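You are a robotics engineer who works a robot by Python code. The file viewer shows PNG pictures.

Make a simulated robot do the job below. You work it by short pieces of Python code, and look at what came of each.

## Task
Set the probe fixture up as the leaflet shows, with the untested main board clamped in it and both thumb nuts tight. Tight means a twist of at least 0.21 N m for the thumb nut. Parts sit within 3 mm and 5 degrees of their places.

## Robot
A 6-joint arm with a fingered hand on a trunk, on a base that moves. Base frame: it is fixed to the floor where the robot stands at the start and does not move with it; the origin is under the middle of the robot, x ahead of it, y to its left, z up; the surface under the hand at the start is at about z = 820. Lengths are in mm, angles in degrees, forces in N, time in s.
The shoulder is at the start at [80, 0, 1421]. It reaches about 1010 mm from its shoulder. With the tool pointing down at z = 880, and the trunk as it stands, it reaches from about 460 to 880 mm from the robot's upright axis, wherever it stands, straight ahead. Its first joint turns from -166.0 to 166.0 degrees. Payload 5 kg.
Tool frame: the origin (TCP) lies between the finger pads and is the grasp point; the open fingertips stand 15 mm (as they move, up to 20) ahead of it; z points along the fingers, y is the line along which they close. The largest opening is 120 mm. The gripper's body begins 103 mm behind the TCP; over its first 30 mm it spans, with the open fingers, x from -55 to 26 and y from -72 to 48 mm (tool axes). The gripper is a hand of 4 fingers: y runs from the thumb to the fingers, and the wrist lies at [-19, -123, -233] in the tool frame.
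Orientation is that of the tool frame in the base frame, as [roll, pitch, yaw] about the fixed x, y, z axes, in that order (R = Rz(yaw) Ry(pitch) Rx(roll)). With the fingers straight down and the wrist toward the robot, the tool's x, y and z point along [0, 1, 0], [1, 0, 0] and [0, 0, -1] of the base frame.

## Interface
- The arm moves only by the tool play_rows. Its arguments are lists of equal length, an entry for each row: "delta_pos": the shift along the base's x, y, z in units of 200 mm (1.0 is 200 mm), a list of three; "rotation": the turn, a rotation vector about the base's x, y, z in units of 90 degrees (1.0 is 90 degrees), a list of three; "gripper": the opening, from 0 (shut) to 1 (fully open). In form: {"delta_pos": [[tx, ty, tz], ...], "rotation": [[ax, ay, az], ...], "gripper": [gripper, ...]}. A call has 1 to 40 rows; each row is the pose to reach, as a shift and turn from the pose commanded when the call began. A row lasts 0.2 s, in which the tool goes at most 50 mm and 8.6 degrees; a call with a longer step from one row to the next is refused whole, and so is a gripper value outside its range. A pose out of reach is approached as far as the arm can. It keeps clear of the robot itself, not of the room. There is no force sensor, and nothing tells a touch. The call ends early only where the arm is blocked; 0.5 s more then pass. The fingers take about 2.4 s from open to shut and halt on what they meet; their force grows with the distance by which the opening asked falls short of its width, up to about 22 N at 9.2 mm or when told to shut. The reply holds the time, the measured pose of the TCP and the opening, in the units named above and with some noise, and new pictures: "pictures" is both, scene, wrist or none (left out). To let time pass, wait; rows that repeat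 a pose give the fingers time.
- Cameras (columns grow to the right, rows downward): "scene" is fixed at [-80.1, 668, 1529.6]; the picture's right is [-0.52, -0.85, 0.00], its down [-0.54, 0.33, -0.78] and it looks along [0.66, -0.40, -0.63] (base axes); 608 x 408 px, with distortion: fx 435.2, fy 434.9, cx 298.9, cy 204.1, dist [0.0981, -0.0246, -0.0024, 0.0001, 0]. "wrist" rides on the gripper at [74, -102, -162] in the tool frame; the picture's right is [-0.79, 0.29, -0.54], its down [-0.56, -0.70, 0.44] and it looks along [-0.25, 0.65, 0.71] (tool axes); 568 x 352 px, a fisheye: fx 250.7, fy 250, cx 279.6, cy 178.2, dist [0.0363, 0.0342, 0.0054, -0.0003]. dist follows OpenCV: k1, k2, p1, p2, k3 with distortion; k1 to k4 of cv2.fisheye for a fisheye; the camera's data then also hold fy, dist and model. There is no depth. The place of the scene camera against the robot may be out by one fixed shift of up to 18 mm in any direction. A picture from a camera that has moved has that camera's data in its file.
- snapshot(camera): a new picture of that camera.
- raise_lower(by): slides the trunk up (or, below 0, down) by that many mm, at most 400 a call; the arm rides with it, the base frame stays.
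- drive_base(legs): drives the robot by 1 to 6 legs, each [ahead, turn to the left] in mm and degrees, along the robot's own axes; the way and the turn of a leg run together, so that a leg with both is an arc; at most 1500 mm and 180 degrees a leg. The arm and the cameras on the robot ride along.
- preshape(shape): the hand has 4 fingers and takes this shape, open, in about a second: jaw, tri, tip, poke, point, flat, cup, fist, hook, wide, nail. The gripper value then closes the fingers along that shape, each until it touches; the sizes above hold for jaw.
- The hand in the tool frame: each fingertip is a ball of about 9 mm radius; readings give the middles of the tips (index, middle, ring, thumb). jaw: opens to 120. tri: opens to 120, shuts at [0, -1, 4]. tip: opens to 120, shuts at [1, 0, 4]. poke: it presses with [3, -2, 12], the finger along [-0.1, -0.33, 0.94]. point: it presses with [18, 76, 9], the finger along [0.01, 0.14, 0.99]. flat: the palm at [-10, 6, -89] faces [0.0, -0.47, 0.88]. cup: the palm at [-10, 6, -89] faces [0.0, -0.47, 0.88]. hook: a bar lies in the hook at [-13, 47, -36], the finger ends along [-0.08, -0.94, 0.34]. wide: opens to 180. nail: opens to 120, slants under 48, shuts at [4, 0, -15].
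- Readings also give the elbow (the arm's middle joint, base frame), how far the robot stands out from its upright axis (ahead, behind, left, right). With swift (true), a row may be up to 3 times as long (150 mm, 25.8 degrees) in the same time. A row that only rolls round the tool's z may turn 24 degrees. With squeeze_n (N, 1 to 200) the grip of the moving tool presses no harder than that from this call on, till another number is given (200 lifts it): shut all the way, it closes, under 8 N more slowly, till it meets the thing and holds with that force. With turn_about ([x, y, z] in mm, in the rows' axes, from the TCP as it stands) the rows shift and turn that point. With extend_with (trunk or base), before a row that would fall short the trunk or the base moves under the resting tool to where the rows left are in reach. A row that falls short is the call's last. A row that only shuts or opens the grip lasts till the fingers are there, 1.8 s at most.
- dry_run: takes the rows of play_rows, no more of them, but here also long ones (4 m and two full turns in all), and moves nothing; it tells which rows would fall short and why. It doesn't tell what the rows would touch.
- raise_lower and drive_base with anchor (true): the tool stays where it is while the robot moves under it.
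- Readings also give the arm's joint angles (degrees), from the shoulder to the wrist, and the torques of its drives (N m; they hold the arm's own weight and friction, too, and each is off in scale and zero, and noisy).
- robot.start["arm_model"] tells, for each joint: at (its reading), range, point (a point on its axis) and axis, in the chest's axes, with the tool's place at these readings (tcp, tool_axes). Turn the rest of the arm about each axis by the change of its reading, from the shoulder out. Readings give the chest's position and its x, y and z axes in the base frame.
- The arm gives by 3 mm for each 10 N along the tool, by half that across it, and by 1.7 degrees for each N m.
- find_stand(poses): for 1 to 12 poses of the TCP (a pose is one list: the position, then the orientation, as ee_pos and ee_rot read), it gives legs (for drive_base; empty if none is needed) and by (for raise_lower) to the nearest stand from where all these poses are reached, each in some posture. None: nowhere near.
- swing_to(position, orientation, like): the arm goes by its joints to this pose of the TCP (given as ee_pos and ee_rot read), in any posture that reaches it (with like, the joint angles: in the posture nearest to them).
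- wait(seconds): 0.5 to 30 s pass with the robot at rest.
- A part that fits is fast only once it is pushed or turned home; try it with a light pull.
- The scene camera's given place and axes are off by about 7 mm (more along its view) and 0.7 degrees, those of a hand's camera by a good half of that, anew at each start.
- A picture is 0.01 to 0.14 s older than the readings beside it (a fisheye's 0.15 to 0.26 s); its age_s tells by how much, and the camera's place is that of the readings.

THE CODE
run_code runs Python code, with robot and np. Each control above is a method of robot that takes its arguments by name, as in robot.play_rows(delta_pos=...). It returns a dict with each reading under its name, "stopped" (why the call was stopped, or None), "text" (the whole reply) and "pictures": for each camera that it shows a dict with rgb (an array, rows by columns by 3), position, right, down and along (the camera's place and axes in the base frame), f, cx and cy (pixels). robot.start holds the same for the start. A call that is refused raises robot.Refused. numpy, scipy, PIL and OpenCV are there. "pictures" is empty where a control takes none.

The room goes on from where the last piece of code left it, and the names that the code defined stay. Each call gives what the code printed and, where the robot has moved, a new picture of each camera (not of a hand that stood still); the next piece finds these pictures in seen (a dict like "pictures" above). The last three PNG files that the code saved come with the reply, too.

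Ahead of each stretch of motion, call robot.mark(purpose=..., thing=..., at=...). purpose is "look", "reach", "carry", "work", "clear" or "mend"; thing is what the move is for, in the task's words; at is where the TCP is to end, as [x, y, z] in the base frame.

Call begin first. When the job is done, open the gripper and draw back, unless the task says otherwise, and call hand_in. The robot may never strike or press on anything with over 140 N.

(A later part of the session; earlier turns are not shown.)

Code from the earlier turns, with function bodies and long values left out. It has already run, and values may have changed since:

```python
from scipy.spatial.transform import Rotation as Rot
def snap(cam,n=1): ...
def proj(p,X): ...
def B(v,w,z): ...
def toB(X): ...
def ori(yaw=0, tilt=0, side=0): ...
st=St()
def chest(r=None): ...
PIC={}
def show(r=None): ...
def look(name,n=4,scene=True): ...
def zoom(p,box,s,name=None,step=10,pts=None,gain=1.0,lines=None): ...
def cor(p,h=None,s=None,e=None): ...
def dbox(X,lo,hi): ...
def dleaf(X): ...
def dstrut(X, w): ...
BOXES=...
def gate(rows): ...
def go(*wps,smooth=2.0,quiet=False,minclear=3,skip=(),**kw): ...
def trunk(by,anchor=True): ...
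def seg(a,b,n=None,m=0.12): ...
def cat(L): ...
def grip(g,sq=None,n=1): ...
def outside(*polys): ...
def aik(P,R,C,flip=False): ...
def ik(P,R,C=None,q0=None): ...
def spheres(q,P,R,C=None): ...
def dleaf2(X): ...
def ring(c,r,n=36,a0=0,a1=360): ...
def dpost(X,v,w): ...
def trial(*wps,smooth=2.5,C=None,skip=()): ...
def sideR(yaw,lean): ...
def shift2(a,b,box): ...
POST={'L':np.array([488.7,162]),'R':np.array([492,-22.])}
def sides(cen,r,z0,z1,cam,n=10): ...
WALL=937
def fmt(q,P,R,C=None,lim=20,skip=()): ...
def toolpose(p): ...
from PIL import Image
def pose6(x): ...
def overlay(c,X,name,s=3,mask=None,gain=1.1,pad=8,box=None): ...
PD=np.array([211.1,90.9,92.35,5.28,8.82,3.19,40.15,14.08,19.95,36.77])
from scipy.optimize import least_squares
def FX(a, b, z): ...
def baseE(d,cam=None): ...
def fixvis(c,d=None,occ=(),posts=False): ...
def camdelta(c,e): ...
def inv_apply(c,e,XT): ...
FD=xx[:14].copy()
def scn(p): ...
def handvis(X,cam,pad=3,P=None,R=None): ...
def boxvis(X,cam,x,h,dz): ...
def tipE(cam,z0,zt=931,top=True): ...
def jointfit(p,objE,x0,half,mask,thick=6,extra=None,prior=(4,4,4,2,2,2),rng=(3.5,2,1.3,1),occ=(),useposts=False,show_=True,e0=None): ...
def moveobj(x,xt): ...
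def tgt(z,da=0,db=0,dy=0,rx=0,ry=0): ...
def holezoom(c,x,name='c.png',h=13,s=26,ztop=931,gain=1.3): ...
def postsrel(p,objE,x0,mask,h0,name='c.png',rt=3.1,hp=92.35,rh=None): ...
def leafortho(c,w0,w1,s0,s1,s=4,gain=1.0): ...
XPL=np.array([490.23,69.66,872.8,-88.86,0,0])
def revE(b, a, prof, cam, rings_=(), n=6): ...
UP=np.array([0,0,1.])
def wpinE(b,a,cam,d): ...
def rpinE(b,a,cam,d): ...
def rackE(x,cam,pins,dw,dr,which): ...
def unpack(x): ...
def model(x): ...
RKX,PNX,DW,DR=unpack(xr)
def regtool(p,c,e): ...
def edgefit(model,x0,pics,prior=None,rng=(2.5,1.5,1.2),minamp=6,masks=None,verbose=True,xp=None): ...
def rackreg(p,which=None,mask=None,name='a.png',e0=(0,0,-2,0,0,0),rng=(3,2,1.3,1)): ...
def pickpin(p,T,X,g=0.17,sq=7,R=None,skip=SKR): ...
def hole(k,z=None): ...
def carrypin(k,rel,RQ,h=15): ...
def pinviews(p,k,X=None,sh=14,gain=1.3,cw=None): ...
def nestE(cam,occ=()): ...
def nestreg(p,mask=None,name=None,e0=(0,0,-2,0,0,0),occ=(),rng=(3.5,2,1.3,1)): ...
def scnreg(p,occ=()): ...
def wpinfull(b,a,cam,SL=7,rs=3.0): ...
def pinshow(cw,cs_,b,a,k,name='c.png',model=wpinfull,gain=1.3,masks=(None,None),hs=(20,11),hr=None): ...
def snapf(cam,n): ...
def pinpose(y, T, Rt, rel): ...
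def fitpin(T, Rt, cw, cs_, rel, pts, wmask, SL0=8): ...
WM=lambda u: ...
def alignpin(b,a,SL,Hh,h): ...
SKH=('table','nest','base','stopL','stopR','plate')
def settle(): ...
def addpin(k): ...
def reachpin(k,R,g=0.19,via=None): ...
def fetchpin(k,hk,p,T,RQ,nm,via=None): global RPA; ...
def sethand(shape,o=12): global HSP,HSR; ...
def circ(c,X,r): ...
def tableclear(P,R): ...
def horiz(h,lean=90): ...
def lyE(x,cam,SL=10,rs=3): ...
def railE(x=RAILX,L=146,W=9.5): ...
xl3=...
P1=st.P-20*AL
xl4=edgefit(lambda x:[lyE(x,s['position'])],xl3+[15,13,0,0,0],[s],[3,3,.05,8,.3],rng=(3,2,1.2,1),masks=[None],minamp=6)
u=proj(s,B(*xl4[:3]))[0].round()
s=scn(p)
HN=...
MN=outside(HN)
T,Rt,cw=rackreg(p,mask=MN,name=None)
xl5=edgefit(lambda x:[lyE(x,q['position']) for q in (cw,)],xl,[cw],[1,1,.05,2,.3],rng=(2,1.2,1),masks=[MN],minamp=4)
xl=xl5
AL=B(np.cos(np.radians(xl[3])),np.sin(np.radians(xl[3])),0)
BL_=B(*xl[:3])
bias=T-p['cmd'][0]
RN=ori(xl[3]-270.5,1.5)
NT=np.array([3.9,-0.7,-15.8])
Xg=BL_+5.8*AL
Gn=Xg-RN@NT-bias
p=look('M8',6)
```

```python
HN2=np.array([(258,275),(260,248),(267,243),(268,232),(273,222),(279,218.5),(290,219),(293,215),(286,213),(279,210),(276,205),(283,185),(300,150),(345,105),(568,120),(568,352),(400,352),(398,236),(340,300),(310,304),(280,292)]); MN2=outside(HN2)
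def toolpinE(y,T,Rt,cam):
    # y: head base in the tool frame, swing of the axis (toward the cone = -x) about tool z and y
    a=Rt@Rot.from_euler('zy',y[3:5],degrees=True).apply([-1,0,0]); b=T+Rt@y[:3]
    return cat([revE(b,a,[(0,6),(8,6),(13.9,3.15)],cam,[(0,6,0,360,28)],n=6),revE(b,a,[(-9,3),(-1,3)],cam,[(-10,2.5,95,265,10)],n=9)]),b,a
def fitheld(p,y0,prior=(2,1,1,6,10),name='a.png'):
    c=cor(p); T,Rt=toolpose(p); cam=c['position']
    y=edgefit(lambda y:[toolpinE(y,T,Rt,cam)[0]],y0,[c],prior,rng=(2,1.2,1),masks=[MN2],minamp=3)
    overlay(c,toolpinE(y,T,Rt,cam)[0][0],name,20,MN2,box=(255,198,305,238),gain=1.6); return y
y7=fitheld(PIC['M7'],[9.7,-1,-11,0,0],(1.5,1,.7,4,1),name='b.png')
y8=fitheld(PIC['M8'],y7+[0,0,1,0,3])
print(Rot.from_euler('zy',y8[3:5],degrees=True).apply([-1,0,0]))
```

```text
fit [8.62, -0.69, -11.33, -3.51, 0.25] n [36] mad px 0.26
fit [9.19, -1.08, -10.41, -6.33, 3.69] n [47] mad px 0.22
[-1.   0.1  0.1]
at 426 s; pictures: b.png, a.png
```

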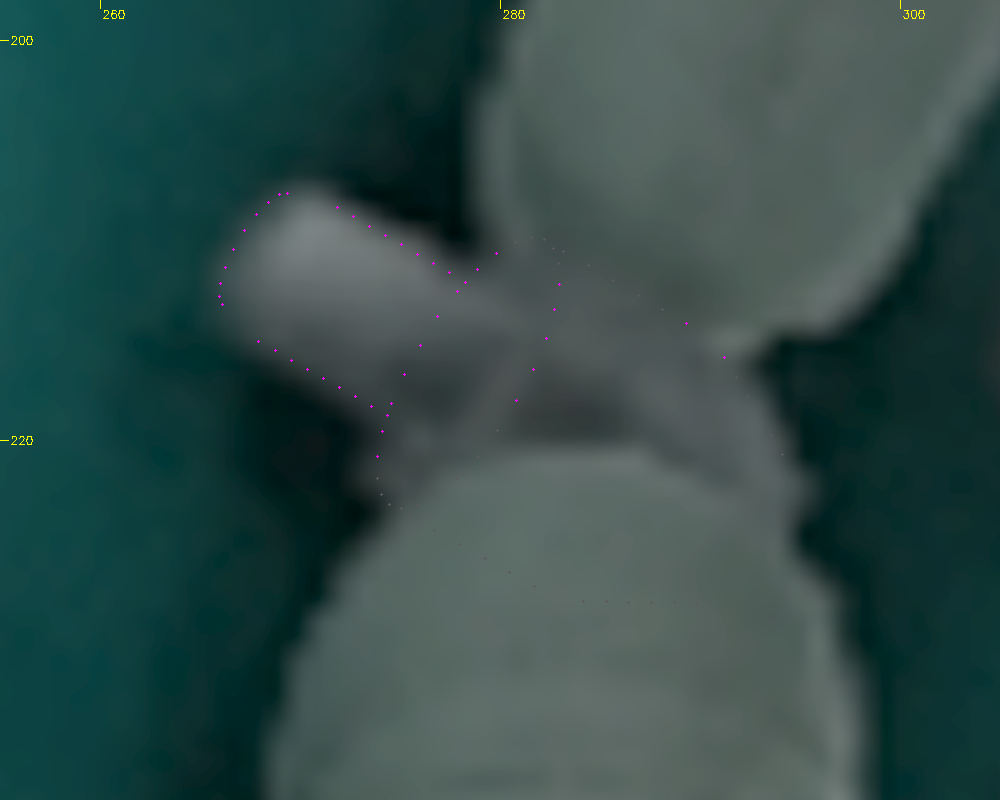

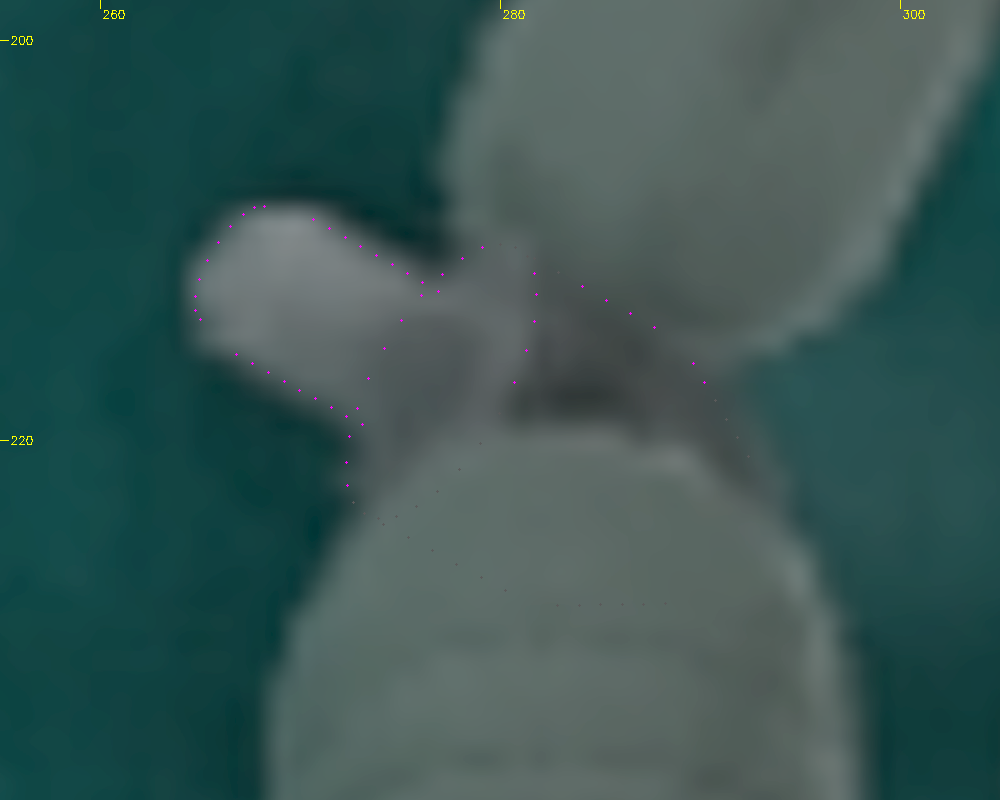

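```python
def clear(q,P,R,C=None,skip=(),only=None):
    X,r=spheres(q,P,R,C); D=dict(leaf=dleaf(X),sL=dstrut(X,122),sR=dstrut(X,-130),wall=WALL-0.02*X[:,1]-X[:,0],leaf2=dleaf2(X),postL=dpost(X,*POST['L']),postR=dpost(X,*POST['R']))
    for k,(lo,hi) in BOXES.items(): D[k]=dbox(X,lo,hi)
    D['table']=np.where(np.isin(np.arange(len(X)),[19,20]),999,dbox(X,[396,-2000,700],[945,426,820]))
    return {k:(round(float((d-r).min()),1),int((d-r).argmin())) for k,d in D.items() if k not in skip}
sethand('nail',6)
AXT=Rot.from_euler('zy',y8[3:5],degrees=True).apply([-1,0,0]); BT=y8[:3].copy()
def upright(R,axt):
    a=R@axt; ax=np.cross(a,UP); return Rot.from_rotvec(ax/np.linalg.norm(ax)*np.arccos(a[2])).as_matrix()@R
def wp(X,R,**k): return dict(P=X-R@BT,R=R,**k)
for h in (18,24):
    RF_=upright(horiz(h),AXT); Hh=hole('FL')
    w=[wp(B(660,302,880),st.R,v=16),wp(B(620,290,950),sideR(0,5),v=30,w=7),wp(B(540,220,985),sideR(55,25),v=30,w=7),wp(B(470,130,985),sideR(95,55),v=30,w=7),wp(Hh+B(-3,0,60),RF_,v=25,w=7),wp(Hh+[0,0,20],RF_,v=12)]
    rows=trial(*w,smooth=2.5)
    try: gate(rows); print('ok')
    except Exception as e: print(e)
    q,e=ik(Hh+[0,0,4]-RF_@BT,RF_); print(q,fmt(q,Hh+[0,0,4]-RF_@BT,RF_,lim=25))
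q=np.array(st.r['joint angles'])
for P,R,g in rows[::2]:
    q,e=ik(P,R,None,q); print(toB(P).round(),q.round())
```

```text
rows 37 ik err 7.9 joint margin -7.9 max dq 358.7 q end [ 97.9  -6.2   0.   90.6  95.9 -99.9 178.4] 
  near: {'leaf': (26.0, 32, 0), 'base': (26.1, 23, 36), 'rack': (19.8, 24, 0), 'plate': (16.6, 21, 0), 'bar': (22.4, 20, 0), 'nest': (9.2, 21, 36), 'table': (22.9, 21, 0)}
  q2 min -9.8 q6 min -99.9 q4 min 72.3
would fall short: row 33, 34, 35, 36, 37 (row 33: joint 6 at its end (1 is at the shoulder); short by 5.0 mm and 1.0 degrees; another posture of the arm reaches the last pose; with extend_with the robot looks for a place from which the rows are in reach)
fingertips at the last pose, as now bent (base frame): [[384.0, 245.0, 898.0], [354.0, 201.0, 909.0], [349.0, 191.0, 930.0], [399.0, 225.0, 897.0]]
[  97.9   -5.6    0.    87.4   95.4 -100.2  175.6] {'base': (10.7, 23), 'nest': (-6.8, 21)}
rows 37 ik err 7.4 joint margin -7.4 max dq 358.7 q end [  97.6   -2.4    0.    86.8   95.5 -105.5  178.9] 
  near: {'leaf': (26.0, 32, 0), 'base': (25.4, 23, 36), 'rack': (19.8, 24, 0), 'plate': (16.6, 21, 0), 'bar': (22.4, 20, 0), 'nest': (9.2, 21, 36), 'table': (22.9, 21, 0)}
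  q2 min -7.9 q6 min -105.5 q4 min 72.3
would fall short: row 33, 34, 35, 36, 37 (row 33: joint 6 at its end (1 is at the shoulder); short by 3.0 mm and 1.0 degrees; another posture of the arm reaches the last pose; with extend_with the robot looks for a place from which the rows are in reach)
fingertips at the last pose, as now bent (base frame): [[384.0, 244.0, 898.0], [359.0, 197.0, 909.0], [354.0, 186.0, 930.0], [400.0, 225.0, 897.0]]
[  97.6   -1.9    0.    83.5   94.7 -105.8  176. ] {'base': (9.5, 23), 'nest': (-6.8, 21)}
[658. 298. 832.] [ 28.  29.   0.  72. -37. -89.  71.]
[655. 296. 856.] [ 28.  28.   0.  77. -37. -92.  68.]
[648. 292. 882.] [ 29.  26.   0.  85. -35. -92.  57.]
[639. 288. 902.] [ 30.  23.   0.  93. -30. -91.  41.]
[630. 284. 922.] [ 33.  21.   0. 100. -22. -90.  25.]
[618. 277. 940.] [ 36.  20.   0. 106. -15. -91.  10.]
[602. 262. 951.] [ 38.  17.   0. 112.  -9. -90.  -6.]
[586. 246. 960.] [ 41.  14.   0. 118.  -2. -90. -21.]
[569. 230. 970.] [ 45.  12.   0. 122.   6. -91. -36.]
[552. 214. 978.] [ 49.   9.   0. 126.  14. -93. -51.]
[534. 193. 981.] [ 56.   4.   0. 131.  24. -91. -68.]
[515. 170. 983.] [ 64.  -1.   0. 133.  37. -89. -87.]
[496. 147. 985.] [  74.   -4.    0.  132.   51.  -91. -106.]
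[481. 128. 981.] [  84.   -6.    0.  128.   65.  -93. -126.]
[473. 115. 967.] [  91.   -8.    0.  118.   79.  -94. -145.]
[465. 102. 953.] [  96.   -6.    0.  106.   91.  -99. -163.]
[460.  93. 935.] [  98.   -4.    0.   94.   97. -105. -175.]
[461.  93. 912.] [  98.   -3.    0.   89.   96. -105. -179.]
[462.  93. 903.] [  98.   -2.    0.   87.   95. -106.  179.]
at 426 s; pictures: scene, wrist
```

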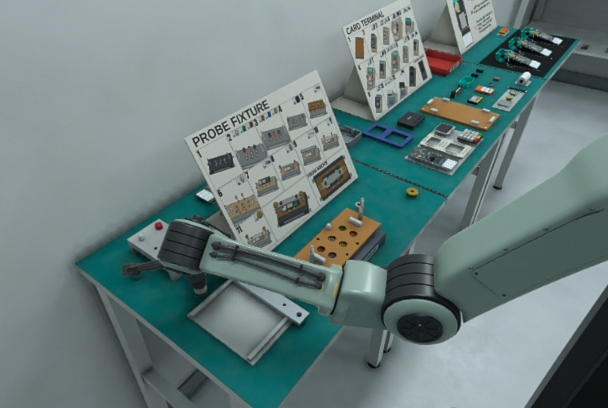

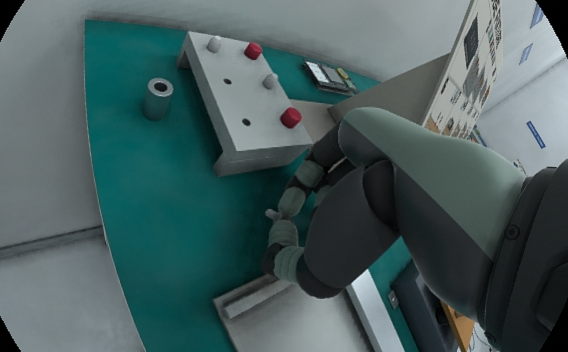

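```python
for hk in ('FL','FR'):
  for z in (1100,1200,1300,1372,1450,1540):
    C=chest(); C[2,3]=z; o=[]
    for h in (0,10,20,30,40):
        RF_=upright(horiz(h),AXT); qs=[aik(hole(hk)+[0,0,dz]-RF_@BT,RF_,C,False)[0] for dz in (4,40)]
        qs=[q if q[5]<0 else aik(hole(hk)+[0,0,dz]-RF_@BT,RF_,C,True)[0] for q,dz in zip(qs,(4,40))]
        q7=[(q[6]-360 if q[6]>0 else q[6]) for q in qs]; P=hole(hk)+[0,0,4]-RF_@BT
        o.append((h,round(min(q[1] for q in qs)),round(min(q[5] for q in qs)),round(min(q7)),clear(qs[0],P,RF_,C)['table'][0]))
    print(hk,z,o)
```

```text
FL 1100 [(0, -11, -78, -138, 42.7), (10, -4, -86, -138, 42.2), (20, 2, -94, -137, 36.3), (30, 7, -102, -137, 7.7), (40, 13, -108, -136, -22.0)]
FL 1200 [(0, -17, -77, -158, 42.7), (10, -11, -89, -156, 42.2), (20, -4, -98, -155, 36.3), (30, 2, -106, -153, 7.7), (40, 7, -114, -152, -22.0)]
FL 1300 [(0, -18, -79, -176, 42.7), (10, -12, -91, -173, 42.2), (20, -6, -101, -172, 36.3), (30, 0, -110, -171, 7.7), (40, 6, -118, -170, -22.0)]
FL 1372 [(0, -18, -80, -188, 42.7), (10, -12, -92, -185, 42.2), (20, -5, -102, -184, 36.3), (30, 1, -111, -184, 7.7), (40, 7, -119, -185, -22.0)]
FL 1450 [(0, -15, -82, -201, 42.7), (10, -9, -93, -199, 42.2), (20, -2, -103, -199, 36.3), (30, 4, -111, -200, 7.7), (40, 11, -119, -204, -22.0)]
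FL 1540 [(0, -7, -86, -220, 42.7), (10, -1, -95, -220, 42.2), (20, 6, -103, -225, 36.3), (30, 15, -110, -231, 7.7), (40, 27, -114, -230, -22.0)]
FR 1100 [(0, -7, -82, -138, 42.7), (10, 0, -90, -138, 42.1), (20, 5, -98, -137, 35.5), (30, 11, -105, -137, 6.9), (40, 16, -112, -136, -22.0)]
FR 1200 [(0, -13, -83, -157, 42.7), (10, -7, -93, -155, 42.1), (20, 0, -102, -154, 35.5), (30, 6, -110, -153, 6.9), (40, 11, -118, -153, -22.0)]
FR 1300 [(0, -14, -85, -174, 42.7), (10, -8, -95, -172, 42.1), (20, -2, -105, -171, 35.5), (30, 4, -114, -171, 6.9), (40, 10, -122, -171, -22.0)]
FR 1372 [(0, -14, -86, -186, 42.7), (10, -8, -97, -184, 42.1), (20, -1, -106, -184, 35.5), (30, 5, -115, -184, 6.9), (40, 11, -123, -187, -22.0)]
FR 1450 [(0, -11, -88, -200, 42.7), (10, -5, -98, -199, 42.1), (20, 2, -107, -199, 35.5), (30, 9, -115, -202, 6.9), (40, 16, -122, -209, -22.0)]
FR 1540 [(0, -3, -91, -220, 42.7), (10, 4, -99, -222, 42.1), (20, 12, -107, -231, 35.5), (30, 25, -112, -230, 6.9), (40, 29, -116, -229, -22.0)]
at 426 s; pictures: none, as the robot has not moved
```

```python
C=chest(); C[2,3]-=130
RF_=upright(horiz(21),AXT); Hh=hole('FL')
W_=[wp(B(658,302,868),st.R,v=14),wp(B(620,300,900),sideR(-5,5),v=26,w=7),wp(B(540,270,905),sideR(50,28),v=26,w=7),wp(B(470,215,925),sideR(88,52),v=26,w=7),wp(B(440,140,925),sideR(104,80),v=24,w=7),wp(Hh+B(-3,3,38),RF_,v=20,w=7),wp(Hh+[0,0,20],RF_,v=10)]
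rows=trial(*W_,smooth=2.5,C=C)
q=np.array(st.r['joint angles'])
for P,R,g in rows[::2]:
    q,e=ik(P,R,C,q); print(toB(P).round(),q.round(),fmt(q,P,R,C,18))
```

```text
rows 35 ik err 0 joint margin 2.9 max dq 11.3 q end [  97.8   -4.6    0.   111.   100.1  -99.7 -159.2] 
  near: {'leaf': (25.9, 32, 0), 'postL': (16.5, 21, 24), 'base': (25.7, 23, 34), 'rack': (19.7, 24, 0), 'plate': (16.0, 21, 0), 'bar': (22.1, 20, 0), 'nest': (9.2, 21, 34), 'table': (22.4, 21, 0)}
  q2 min -10.0 q6 min -106.2 q4 min 86.6
[658. 298. 831.] [  28.   33.    0.   87.  -38. -104.   59.] {'plate': (16.0, 21)}
[653. 296. 851.] [  28.   34.    0.   90.  -38. -106.   56.] {}
[644. 294. 866.] [  28.   32.    0.   96.  -35. -105.   45.] {}
[634. 292. 876.] [  30.   29.    0.  103.  -30. -104.   31.] {}
[623. 290. 887.] [  32.   28.    0.  108.  -22. -103.   18.] {}
[610. 286. 892.] [  33.   26.    0.  113.  -17. -102.    5.] {}
[593. 279. 894.] [  34.   22.    0.  118.  -13. -100.   -8.] {}
[577. 273. 896.] [ 35.  19.   0. 123.  -8. -99. -22.] {}
[561. 266. 899.] [ 37.  16.   0. 128.  -2. -99. -35.] {}
[543. 257. 903.] [ 40.  12.   0. 133.   5. -98. -48.] {}
[522. 243. 911.] [ 45.   7.   0. 139.  16. -94. -62.] {}
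[501. 228. 919.] [ 53.   2.   0. 143.  29. -92. -78.] {}
[483. 210. 926.] [ 63.  -3.   0. 144.  44. -91. -95.] {'postL': (16.5, 21)}
[468. 180. 929.] [  76.   -8.    0.  142.   62.  -88. -117.] {}
[455. 148. 931.] [  88.  -10.    0.  135.   80.  -92. -137.] {}
[456. 113. 925.] [  96.   -7.    0.  121.   95.  -97. -151.] {}
[461.  94. 911.] [  98.   -5.    0.  112.  100.  -99. -158.] {'nest': (17.1, 21)}
[462.  92. 903.] [  98.   -5.    0.  111.  100. -100. -159.] {'nest': (9.2, 21)}
at 426 s; pictures: none, as the robot has not moved
```

```python
W_=[wp(B(658,302,868),st.R,v=14),wp(B(630,295,900),sideR(-5,4),v=26,w=7),wp(B(585,235,935),sideR(45,25),v=26,w=7),wp(B(535,150,968),sideR(90,50),v=26,w=7),wp(B(478,95,958),sideR(110,78),v=24,w=7),wp(Hh+B(1,0,42),RF_,v=20,w=7),wp(Hh+[0,0,20],RF_,v=10)]
rows=trial(*W_,smooth=2.5,C=C)
q=np.array(st.r['joint angles'])
for P,R,g in rows[::2]:
    q,e=ik(P,R,C,q); print(toB(P).round(),q.round(),fmt(q,P,R,C,18))
```

```text
rows 36 ik err 0 joint margin 8.9 max dq 8.9 q end [  97.8   -4.6    0.   111.   100.1  -99.7 -159.2] 
  near: {'leaf': (25.9, 32, 0), 'postL': (33.6, 22, 27), 'base': (25.7, 23, 35), 'rack': (19.7, 24, 0), 'plate': (16.0, 21, 0), 'bar': (22.1, 20, 0), 'nest': (9.2, 21, 35), 'table': (22.4, 21, 0)}
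  q2 min -4.6 q6 min -106.1 q4 min 86.6
[658. 298. 831.] [  28.   33.    0.   87.  -38. -104.   59.] {'plate': (16.0, 21)}
[653. 296. 850.] [  28.   34.    0.   90.  -38. -106.   56.] {}
[647. 292. 866.] [  29.   32.    0.   96.  -35. -105.   45.] {}
[640. 289. 876.] [  31.   30.    0.  102.  -29. -103.   32.] {}
[633. 286. 886.] [  33.   29.    0.  107.  -21. -102.   18.] {}
[625. 276. 896.] [  36.   27.    0.  111.  -15. -102.    5.] {}
[615. 261. 907.] [  38.   25.    0.  116.  -10. -101.  -10.] {}
[607. 246. 916.] [  40.   24.    0.  120.   -4. -101.  -24.] {}
[597. 231. 927.] [  44.   23.    0.  123.    3. -103.  -38.] {}
[586. 213. 937.] [  48.   20.    0.  128.   12. -102.  -51.] {}
[574. 192. 947.] [  55.   17.    0.  132.   24. -101.  -64.] {}
[562. 172. 958.] [  63.   16.    0.  134.   37. -101.  -77.] {}
[547. 151. 966.] [  71.   14.    0.  134.   51. -102.  -91.] {}
[525. 131. 967.] [  80.    9.    0.  133.   65.  -99. -107.] {}
[501. 110. 965.] [  89.    6.    0.  129.   80.  -99. -125.] {}
[479.  97. 949.] [  95.    1.    0.  122.   92.  -99. -142.] {}
[464.  93. 920.] [  98.   -4.    0.  114.  100.  -99. -156.] {}
[462.  92. 905.] [  98.   -5.    0.  111.  100. -100. -159.] {'nest': (11.2, 21)}
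at 426 s; pictures: none, as the robot has not moved
```

```python
go(wp(B(658,302,862),st.R,v=12),smooth=1.5,skip=('table','plate'),quiet=True)
trunk(-130)
p=look('M9',4,scene=False); y9=fitheld(p,y8); print(st.r['fingertips'])
assert np.abs(y9-y8)[:3].max()<1.0
AXS=np.array([AXT[0],0.012,AXT[2]]); AXS/=np.linalg.norm(AXS)
RF_=upright(horiz(21),AXS)
TIPT=BT-10*AXT; Xf=Hh+[0,0,12]-RF_@TIPT-B(1.0,0.1,-1.8)
W_=[wp(B(630,295,900),sideR(-5,4),v=26,w=7),wp(B(585,235,935),sideR(45,25),v=26,w=7),wp(B(535,150,968),sideR(90,50),v=26,w=7),wp(B(478,95,958),sideR(110,78),v=24,w=7),dict(P=Xf+B(1,0,22),R=RF_,v=20,w=7),dict(P=Xf,v=10)]
go(*W_,smooth=2.5); settle(); print(st.r['fingertips'])
p=look('M10',8)
Image.fromarray(p['rgb']).resize((1136,704),Image.LANCZOS).save('a.png')
s=scn(p); u=proj(s,Hh+[0,0,15])[0].round(); zoom(s,(u[0]-30,u[1]-25,u[0]+30,u[1]+25),16,'b.png',gain=1.3);
```

```text
t 430.1 bench [652.3 295.4 853. ] err [0.2 0.6 1.4] [ 0.   0.1 -0.2] w 5.5 q [27.7, 34.2, 0.0, 89.8, -38.7, -107.2, 56.3] stopped None
[-26.9, 63.3, 1240.4] [-519.0, 321.0]
fit [9.05, -0.94, -10.6, -5.45, 1.82] n [46] mad px 0.16
[[5.2, 10.9, -15.5], [-11.2, -2.9, -66.9], [-33.0, -4.8, -76.3], [3.1, -14.1, -16.8]]
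rows 34 ik err 0 joint margin 8.4 max dq 9.3 q end [  97.8   -4.6    0.   114.3   97.5 -100.5 -161. ] 
  near: {'leaf': (27.2, 32, 1), 'postL': (33.6, 22, 25), 'base': (33.1, 23, 33), 'rack': (32.1, 22, 0), 'plate': (33.1, 19, 0), 'bar': (28.5, 20, 0), 'nest': (16.0, 21, 33), 'table': (31.9, 40, 31)}
t 437.3 bench [460.2  93.9 906.5] err [-0.4 -0.2  0.1] [ 0.1  0.1 -0.3] w 5.5 q [97.8, -4.5, 0.0, 114.2, 97.4, -100.4, -160.8] stopped None
[[5.2, 10.9, -15.5], [-11.2, -2.9, -66.9], [-33.0, -4.8, -76.3], [3.1, -14.1, -16.8]]
at 438 s; pictures: scene, wrist, a.png, b.png
```

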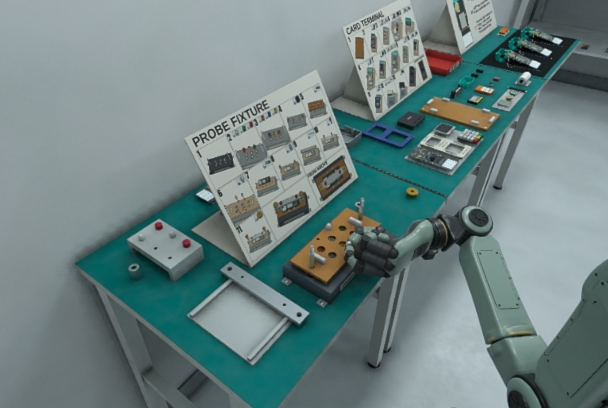

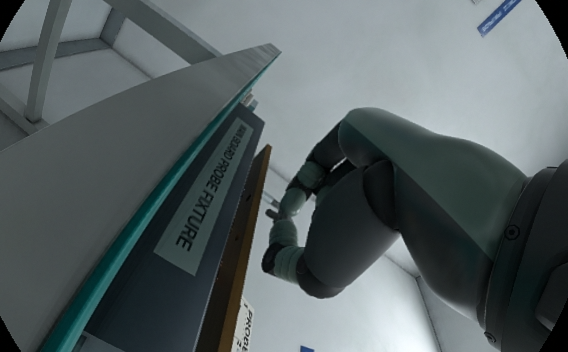

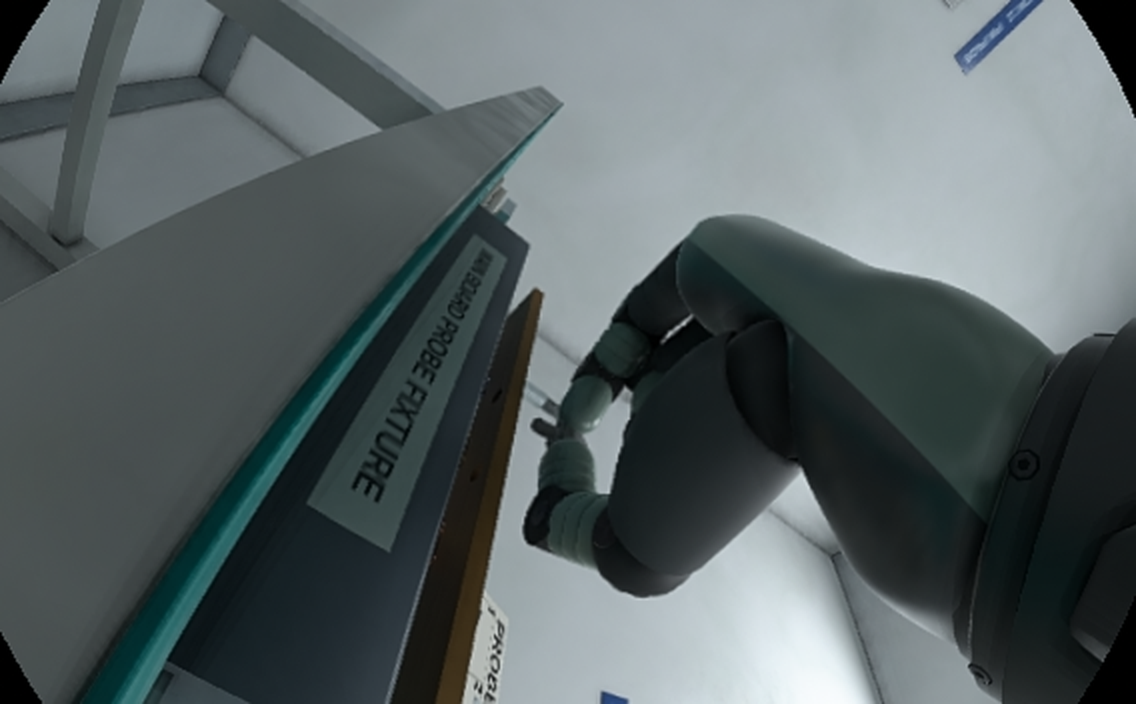

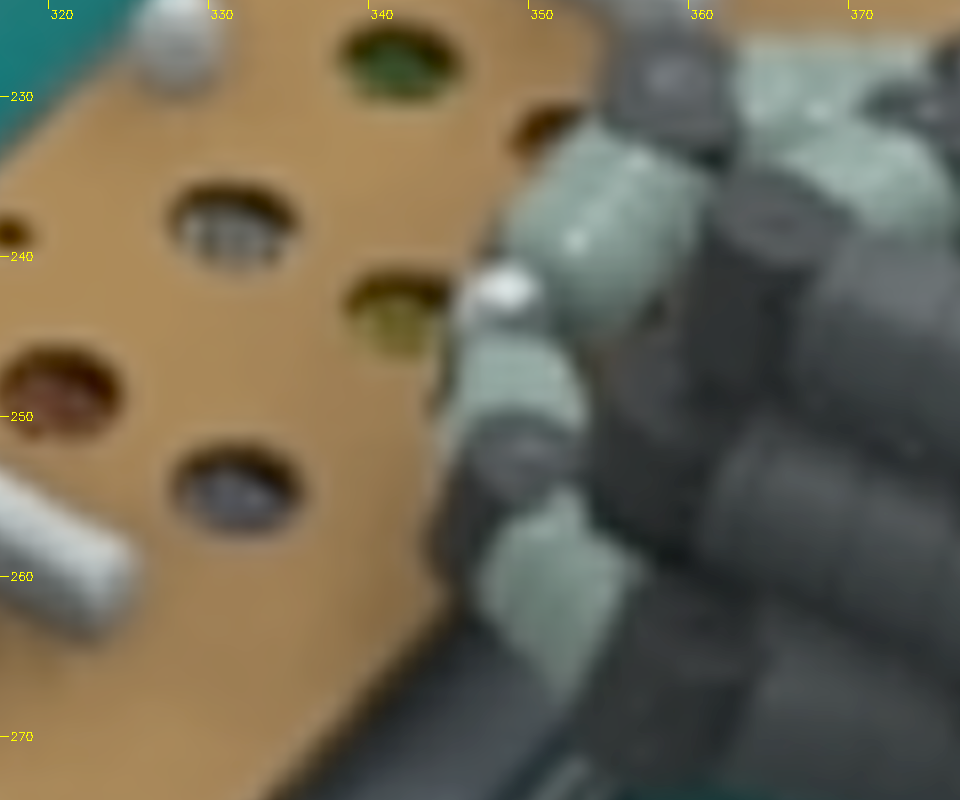

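```python
def frontE(cam,th=6.0):
    P,R=pose6(XPL); f=lambda a,b,z:P+R@np.array([-b,a,z]); hw,hl=PD[1]/2,PD[0]/2
    E=[seg(f(-hw,hl,0),f(-hw,-85,0),60),seg(f(-hw,hl,-th),f(-hw,-85,-th),60),seg(f(-hw,hl,0),f(-hw,hl,-th),4),seg(f(-hw,hl,-th),f(-22,hl,-th),8)]
    E+=[ring(f(-PD[9],s*PD[8],-th),PD[5],14) for s in (1,-1)]
    ha,hb,zt,lb,z0,z1=FD[:6]
    E+=[seg(FX(-ha,hb,zt),FX(-ha,-hb,zt),60),seg(FX(-ha,hb,zt),FX(-ha,hb,826),10)]+[seg(FX(-ha-.2,lb,z),FX(-ha-.2,-lb,z),40) for z in (z0,z1)]+[seg(FX(-ha-.2,b,z0),FX(-ha-.2,b,z1),12) for b in (lb,-lb)]
    E+=sides(FX(0,92.35,0),FD[11],897,908,cam,6)
    return cat(E)
def frontreg(p,name='a.png',e0=(1,0,-2,0,0,0)):
    c=cor(p); XT=frontE(c['position'])
    e=edgefit(lambda e:[inv_apply(c,e,XT)],np.array(e0,float),[c],[2,2,2,.2,.2,.2],rng=(3,2,1.3,1),masks=[lambda u:u[:,0]<275],minamp=2.5)
    if name: overlay(camdelta(c,e),XT[0],name,4,None,gain=1.8)
    T,Rt=regtool(p,c,e); print('tcp registered',toB(T),'minus cmd',toB(T-p['cmd'][0])); return T,Rt,camdelta(c,e)
p=PIC['M10']; T,Rt,cw=frontreg(p); cs_=scnreg(p)
y10=fitheld(p,y9,(1,1,1,4,5),name='b.png')
def heldpin(y,T,Rt): E,b,a=toolpinE(y,T,Rt,T); return b,a
b,a=heldpin(y10,T,Rt); print('tip minus hole',toB(b-10*a-Hh),'axis',toB(a*57.3),'top in scene',proj(cs_,b+13.9*a).round(2))
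sf=snapf('scene',10)['f32']; print(np.arange(344,354))
for yy in range(238,247): print(yy,sf[yy,344:354].mean(-1).round().astype(int))
```

```text
fit [-0.4, -0.05, -4.16, 0.24, 0.13, -0.16] n [288] mad px 0.17
tcp registered [461.5  93.4 904.7] minus cmd [ 1.  -0.7 -1.7]
fit [0.14, 0.05, -0.22, 0.01, 0.0, -0.0] n [305] mad px 0.12
fit [9.01, -0.95, -10.25, -5.69, 2.58] n [45] mad px 0.14
tip minus hole [ 0.1 -0.3 12.3] axis [-2.7  4.  57.1] top in scene [[348.  241.8]]
[344 345 346 347 348 349 350 351 352 353]
238 [104 105 105  99  85 114 125 128 131 144]
239 [104 104 103  85  77 105 110 116 133 168]
240 [106 106 101  75  70 101  98 100 113 128]
241 [ 67  79 107 119 150 164 122  85  88  97]
242 [ 20  46 119 168 204 211 164  90  71  79]
243 [ 24  52 132 133 148 157 109  76  61  66]
244 [ 65  77 120 109  93  79  73  68  48  51]
245 [ 78  69  94 111 112 102  95  78  51  47]
246 [ 87  58  98 132 139 137 136 126  88  45]
at 438 s; pictures: a.png, b.png
```

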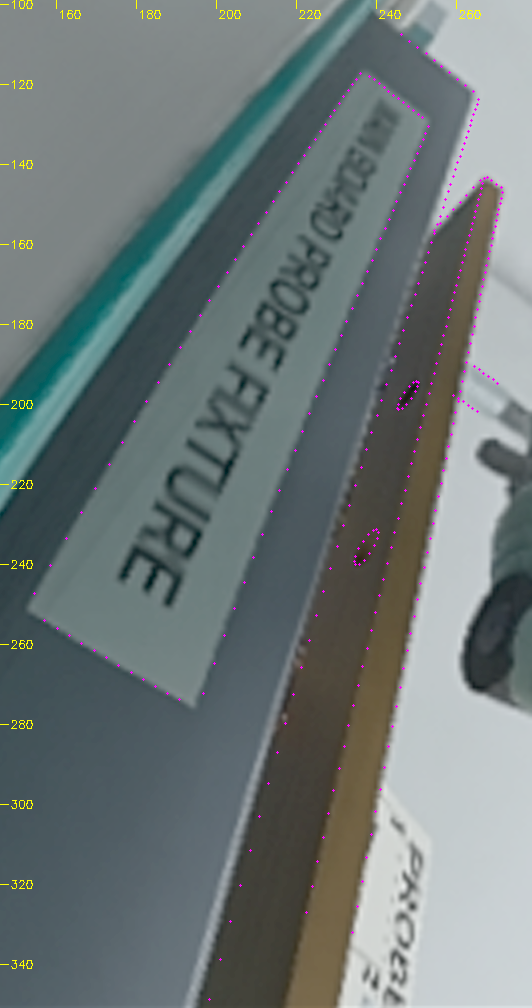

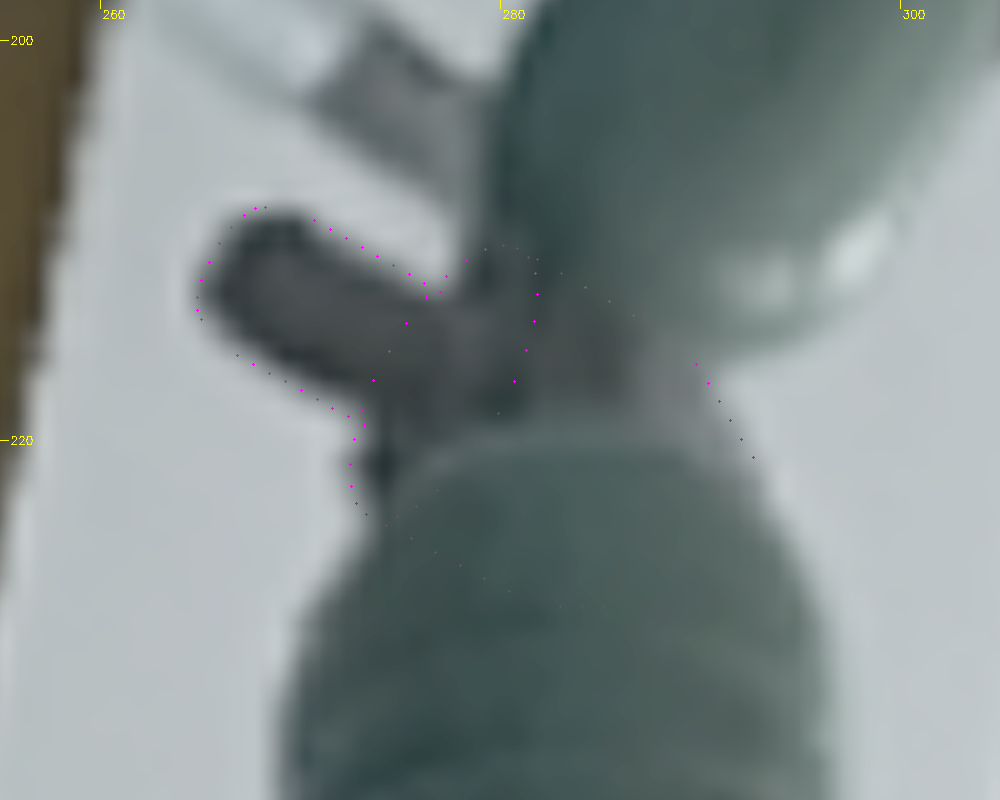

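```python
p7=PIC['M7']; T7,Rt7,c7=rackreg(p7,mask=MN2,name=None)
b7,a7=heldpin(y7,T7,Rt7); print('M7 pin base',toB(b7),'axis',toB(a7*57.3))
T8,Rt8,c8=rackreg(PIC['M8'],mask=MN2,name=None)
# joint fit in M10: wrist edges + scene top point, with the earlier pose as prior
def fit10(p,T,Rt,cw,cs_,top,y0,pr):
    cam=cw['position']; y=np.array(y0,float)
    for it in range(2):
        edgefit(lambda z:[toolpinE(y,T,Rt,cam)[0]],[0.],[cw],[1],rng=(1.2,),masks=[lambda u:MN2(u)&((u[:,0]<277)|(u[:,0]>288))],minamp=8,verbose=False); E=edgefit.pts[0]
        def f(z):
            (X,Tt),b,a=toolpinE(z,T,Rt,cam); U=proj(cw,X); tt=proj(cw,X+.2*Tt)-U; tt/=np.linalg.norm(tt,axis=1)[:,None]; i=np.linalg.norm(E[:,None]-U[None],axis=2).argmin(1)
            r=[((U[i]-E)[:,0]*-tt[i,1]+(U[i]-E)[:,1]*tt[i,0])/0.6,(proj(cs_,b+13.9*a)[0]-top)/[.15,.25],(z-y0)/pr]
            return np.concatenate(r)
        y=least_squares(f,y).x
    b,a=heldpin(y,T,Rt); print('y',y.round(2).tolist(),len(E),'top',proj(cs_,b+13.9*a).round(2),'tip minus hole',toB(b-10*a-Hh),'axis',toB(a*57.3)); return y
y11=fit10(p,T,Rt,cw,cs_,np.array([348.55,242.05]),y10,np.array([1,.8,1,3,4]))
```

```text
fit [0.27, 2.24, -1.7, 0.11, 0.07, -0.12] n [321] mad px 0.17
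tcp registered [658.9 298.3 812.7] minus cmd [ 0.3 -0.1 -1.8]
M7 pin base [664.8 304.7 823.9] axis [-40.4 -40.7   0. ]
fit [-0.79, 0.77, -2.35, 0.04, 0.13, -0.14] n [328] mad px 0.17
tcp registered [658.9 298.2 826.3] minus cmd [ 0.3 -0.3 -2.1]
y [9.29, -1.33, -10.91, -5.35, 1.29] 35 top [[348.5 241.9]] tip minus hole [-0.1 -0.8 12. ] axis [-3.8  3.2 57.1]
at 438 s; pictures: none, as the robot has not moved
```

```python
y12=y10+np.array([0.42,-0.62,-0.93,0,0]); b,a=heldpin(y12,T,Rt); err=b-10*a-Hh; print(toB(err))
P0=st.P-err
go(dict(P=P0+[0,0,3],v=5),dict(P=P0+[0,0,0.3],v=2),dict(P=P0-2.6*a,v=1.5),smooth=1.0,skip=SKH,quiet=True); settle(); show(); print(st.r['joint torques'],st.r['fingertips'])
p=look('M11',6); T,Rt,cw=frontreg(p,name=None); cs_=scnreg(p); b,a=heldpin(y12,T,Rt); print('tip minus hole',toB(b-10*a-Hh),proj(cs_,b+13.9*a).round(2))
Image.fromarray(np.hstack([zoom(cor(PIC[k]),(245,190,305,280),10,gain=1.6) for k in ('M10','M11')])).save('a.png')
u=proj(cs_,Hh+[0,0,15])[0].round(); zoom(cs_,(u[0]-20,u[1]-18,u[0]+20,u[1]+18),20,'b.png',gain=1.2,pts=proj(cs_,b+13.9*a));
```

```text
[-0.5 -1.2 11.8]
t 440.0 bench [460.   95.2 892.1] err [-1.1  0.1  0.1] [ 0.1  0.1 -0.3] w 5.5 q [97.5, -5.0, 0.0, 112.3, 96.9, -100.4, -163.2] stopped None
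[1.51, 8.61, 0.82, 7.93, 1.81, 0.76, -0.09] [[5.2, 10.9, -15.5], [-11.2, -2.9, -66.9], [-33.0, -4.8, -76.3], [3.1, -14.1, -16.8]]
fit [1.81, 1.59, -1.7, 0.09, 0.23, 0.09] n [176] mad px 0.13
tcp registered [463.4  95.7 891. ] minus cmd [ 2.2  0.5 -1. ]
fit [0.13, 0.06, -0.22, 0.01, 0.0, -0.0] n [315] mad px 0.12
tip minus hole [ 1.3  1.  -1.9] [[346.5 246.9]]
at 440 s; pictures: scene, wrist, a.png, b.png
```

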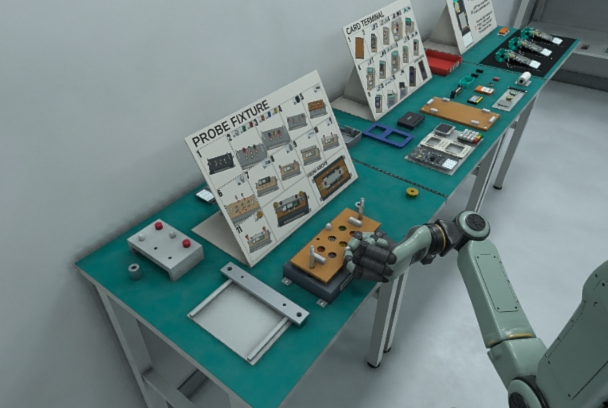

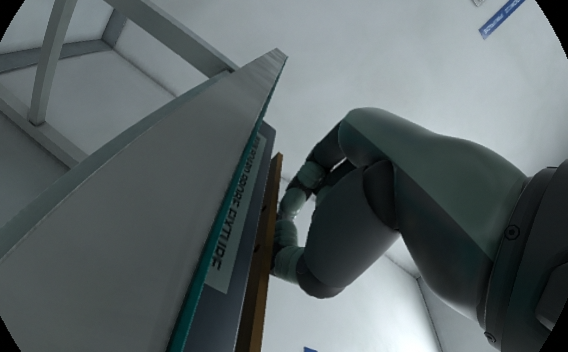

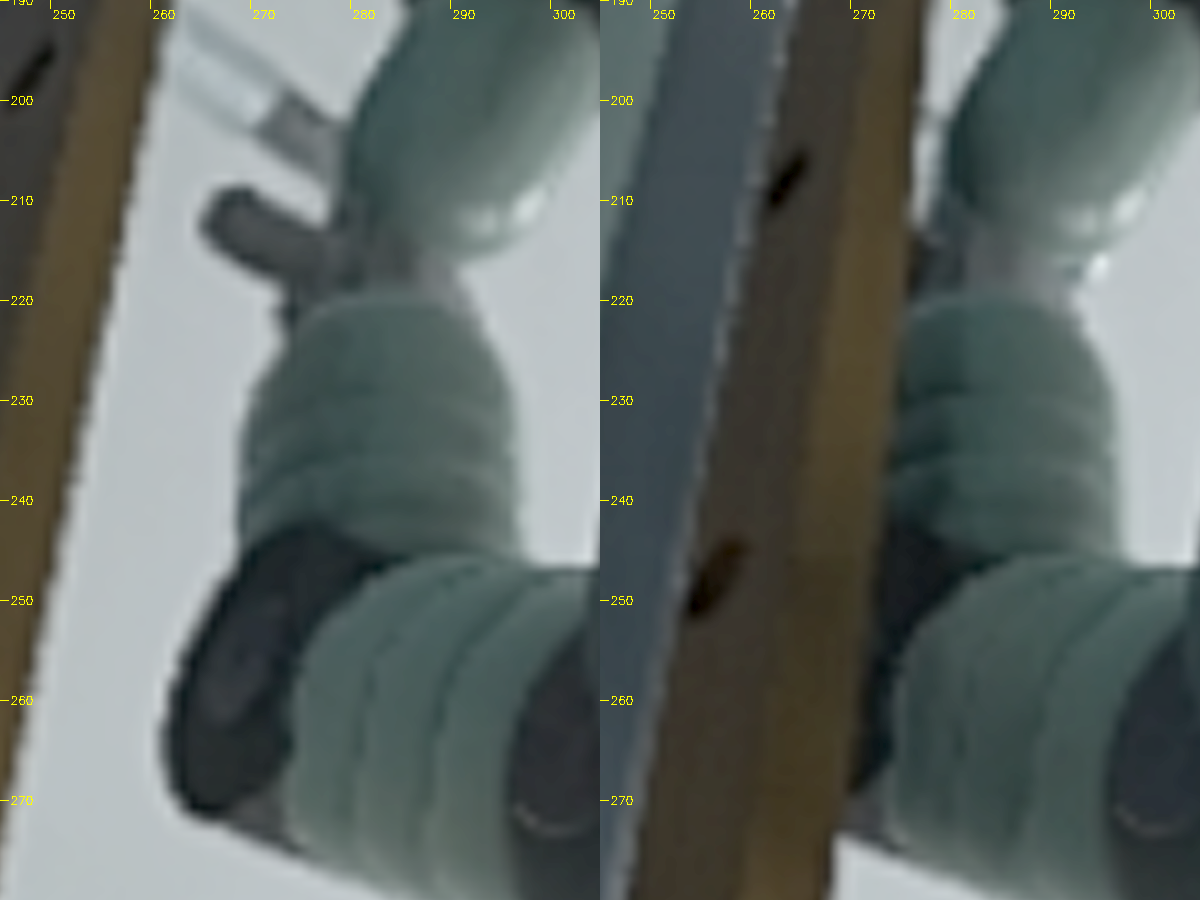

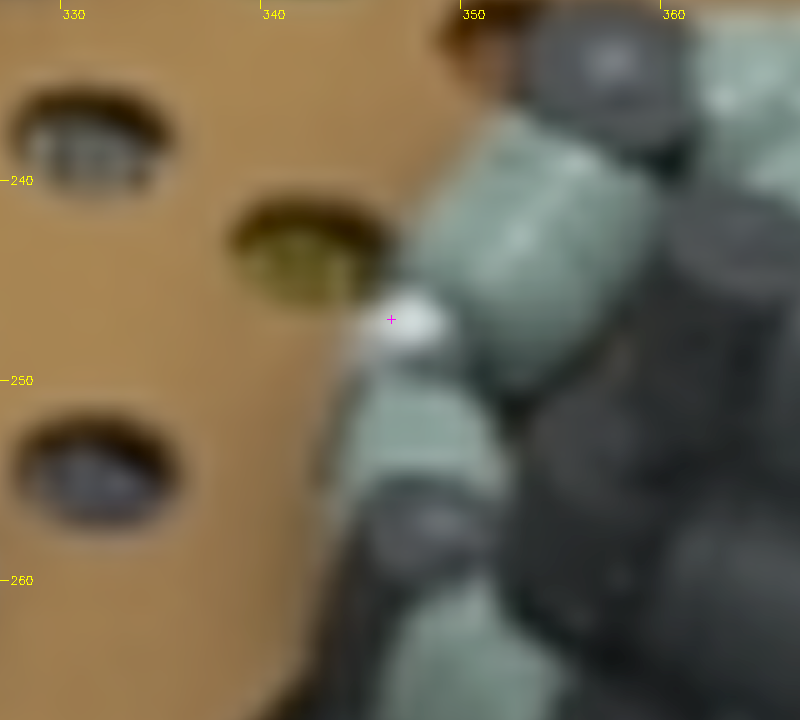

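```python
Image.fromarray(np.hstack([zoom(cor(PIC[k]),(272,205,302,230),24,gain=1.3) for k in ('M10','M11')])).save('a.png')
T10,Rt10,_=frontreg(PIC['M10'],name=None); b0,a0=heldpin(y12,T10,Rt10); d=PIC['M11']['cmd'][0]-PIC['M10']['cmd'][0]
print(proj(cs_,[b0+13.9*a0,b0+13.9*a0+d]).round(2))
sf=snapf('scene',10)['f32']; print(np.arange(343,353))
for yy in range(243,252): print(yy,sf[yy,343:353].mean(-1).round().astype(int))
print(shift2(PIC['M10']['scene'],PIC['M11']['scene'],(345,225,385,270)) if False else '')
```

```text
fit [-0.4, -0.05, -4.16, 0.24, 0.13, -0.16] n [288] mad px 0.17
tcp registered [461.5  93.4 904.7] minus cmd [ 1.  -0.7 -1.7]
[[348.5 241.9]
 [347.4 247.2]]
[343 344 345 346 347 348 349 350 351 352]
243 [ 38  24  18  34  78 116 129 130 133 143]
244 [ 53  63  38  42  81 110 117 120 136 145]
245 [ 60  73  44  57  83 102 101 106 125 128]
246 [ 68  82  70 103 152 156 102  81  93 102]
247 [ 99 106 128 168 200 200 148  79  71  81]
248 [100 108 130 147 164 156 115  77  60  66]
249 [ 99 107 116 119 102  82  77  64  42  49]
250 [ 98  92  87 115 110  93  84  64  37  42]
251 [ 94  76  90 128 133 133 134 112  60  27]
at 440 s; pictures: a.png
```

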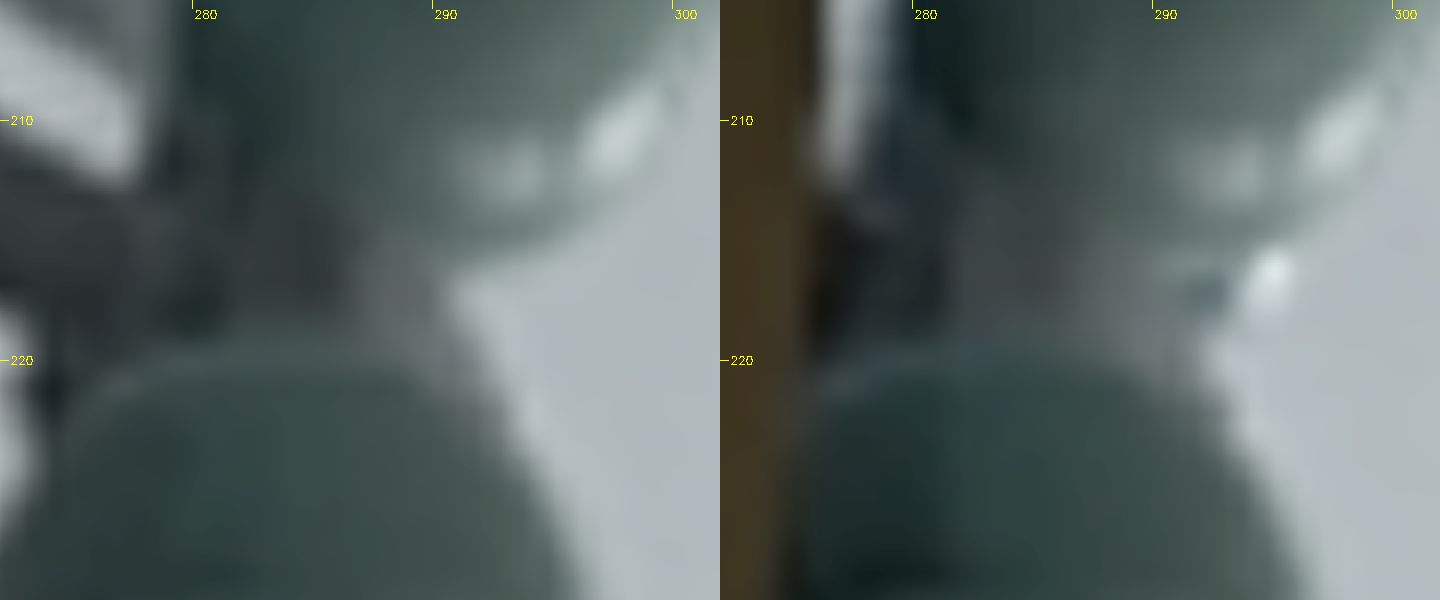

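```python
go(dict(P=st.P-2.7*a0,v=1.5),smooth=1.0,skip=SKH,quiet=True); show(); print(st.r['joint torques'],st.r['fingertips'])
s=scnreg(look('M12',4)); u=proj(s,Hh+[0,0,15])[0].round(); im1=zoom(s,(u[0]-16,u[1]-14,u[0]+16,u[1]+16),20,gain=1.2,pts=proj(s,b0+13.9*a0+st.P-PIC['M10']['cmd'][0]))
grip(0.17); print(st.r['fingertips'])
go(dict(P=st.P+[0,0,8],v=5),dict(P=st.P+[0,0,28],v=12),smooth=1.3,skip=SKH,quiet=True); settle(); show()
p=look('M13',6); s=scnreg(p)
im2=zoom(s,(u[0]-16,u[1]-14,u[0]+16,u[1]+16),20,gain=1.2,pts=proj(s,wpinE(Hh,UP,s['position'],DW)[0]))
Image.fromarray(np.hstack([im1,im2])).save('b.png')
T,Rt,cw=frontreg(p,name=None); overlay(cw,wpinE(Hh,UP,cw['position'],DW)[0],'a.png',16,gain=1.5,pad=20);
```

```text
t 440.8 bench [461.4  95.9 889.1] err [ 0.2  0.9 -0.2] [ 0.1  0.1 -0.3] w 5.5 q [97.5, -5.0, 0.0, 111.8, 96.8, -100.5, -163.7] stopped None
[1.34, 8.01, 0.67, 7.99, 1.77, 0.68, -0.07] [[5.2, 10.9, -15.5], [-11.2, -2.9, -66.9], [-33.0, -4.8, -76.3], [3.1, -14.1, -16.8]]
fit [0.11, 0.08, -0.2, 0.01, 0.0, -0.0] n [320] mad px 0.12
t 442.5 bench [461.5  95.9 889.1] err [ 0.3  1.  -0.2] [ 0.1  0.1 -0.3] w 21.1 q [97.5, -5.0, 0.0, 111.9, 96.8, -100.5, -163.7] stopped None
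[[4.2, 20.0, -13.6], [-11.3, -4.0, -55.8], [-33.0, -8.1, -66.4], [3.0, -21.0, -16.1]]
t 444.5 bench [462.3  94.9 916.5] err [ 1.1 -0.1 -0.8] [ 0.1  0.1 -0.3] w 21.1 q [97.5, -4.1, 0.0, 115.7, 97.7, -99.9, -158.9] stopped None
fit [0.09, 0.07, -0.15, 0.01, 0.0, -0.0] n [293] mad px 0.12
fit [0.14, -0.7, -2.67, 0.19, 0.42, -0.28] n [274] mad px 0.17
tcp registered [463.   93.7 915.8] minus cmd [ 1.8 -1.3 -1.6]
at 444 s; pictures: scene, wrist, b.png, a.png
```

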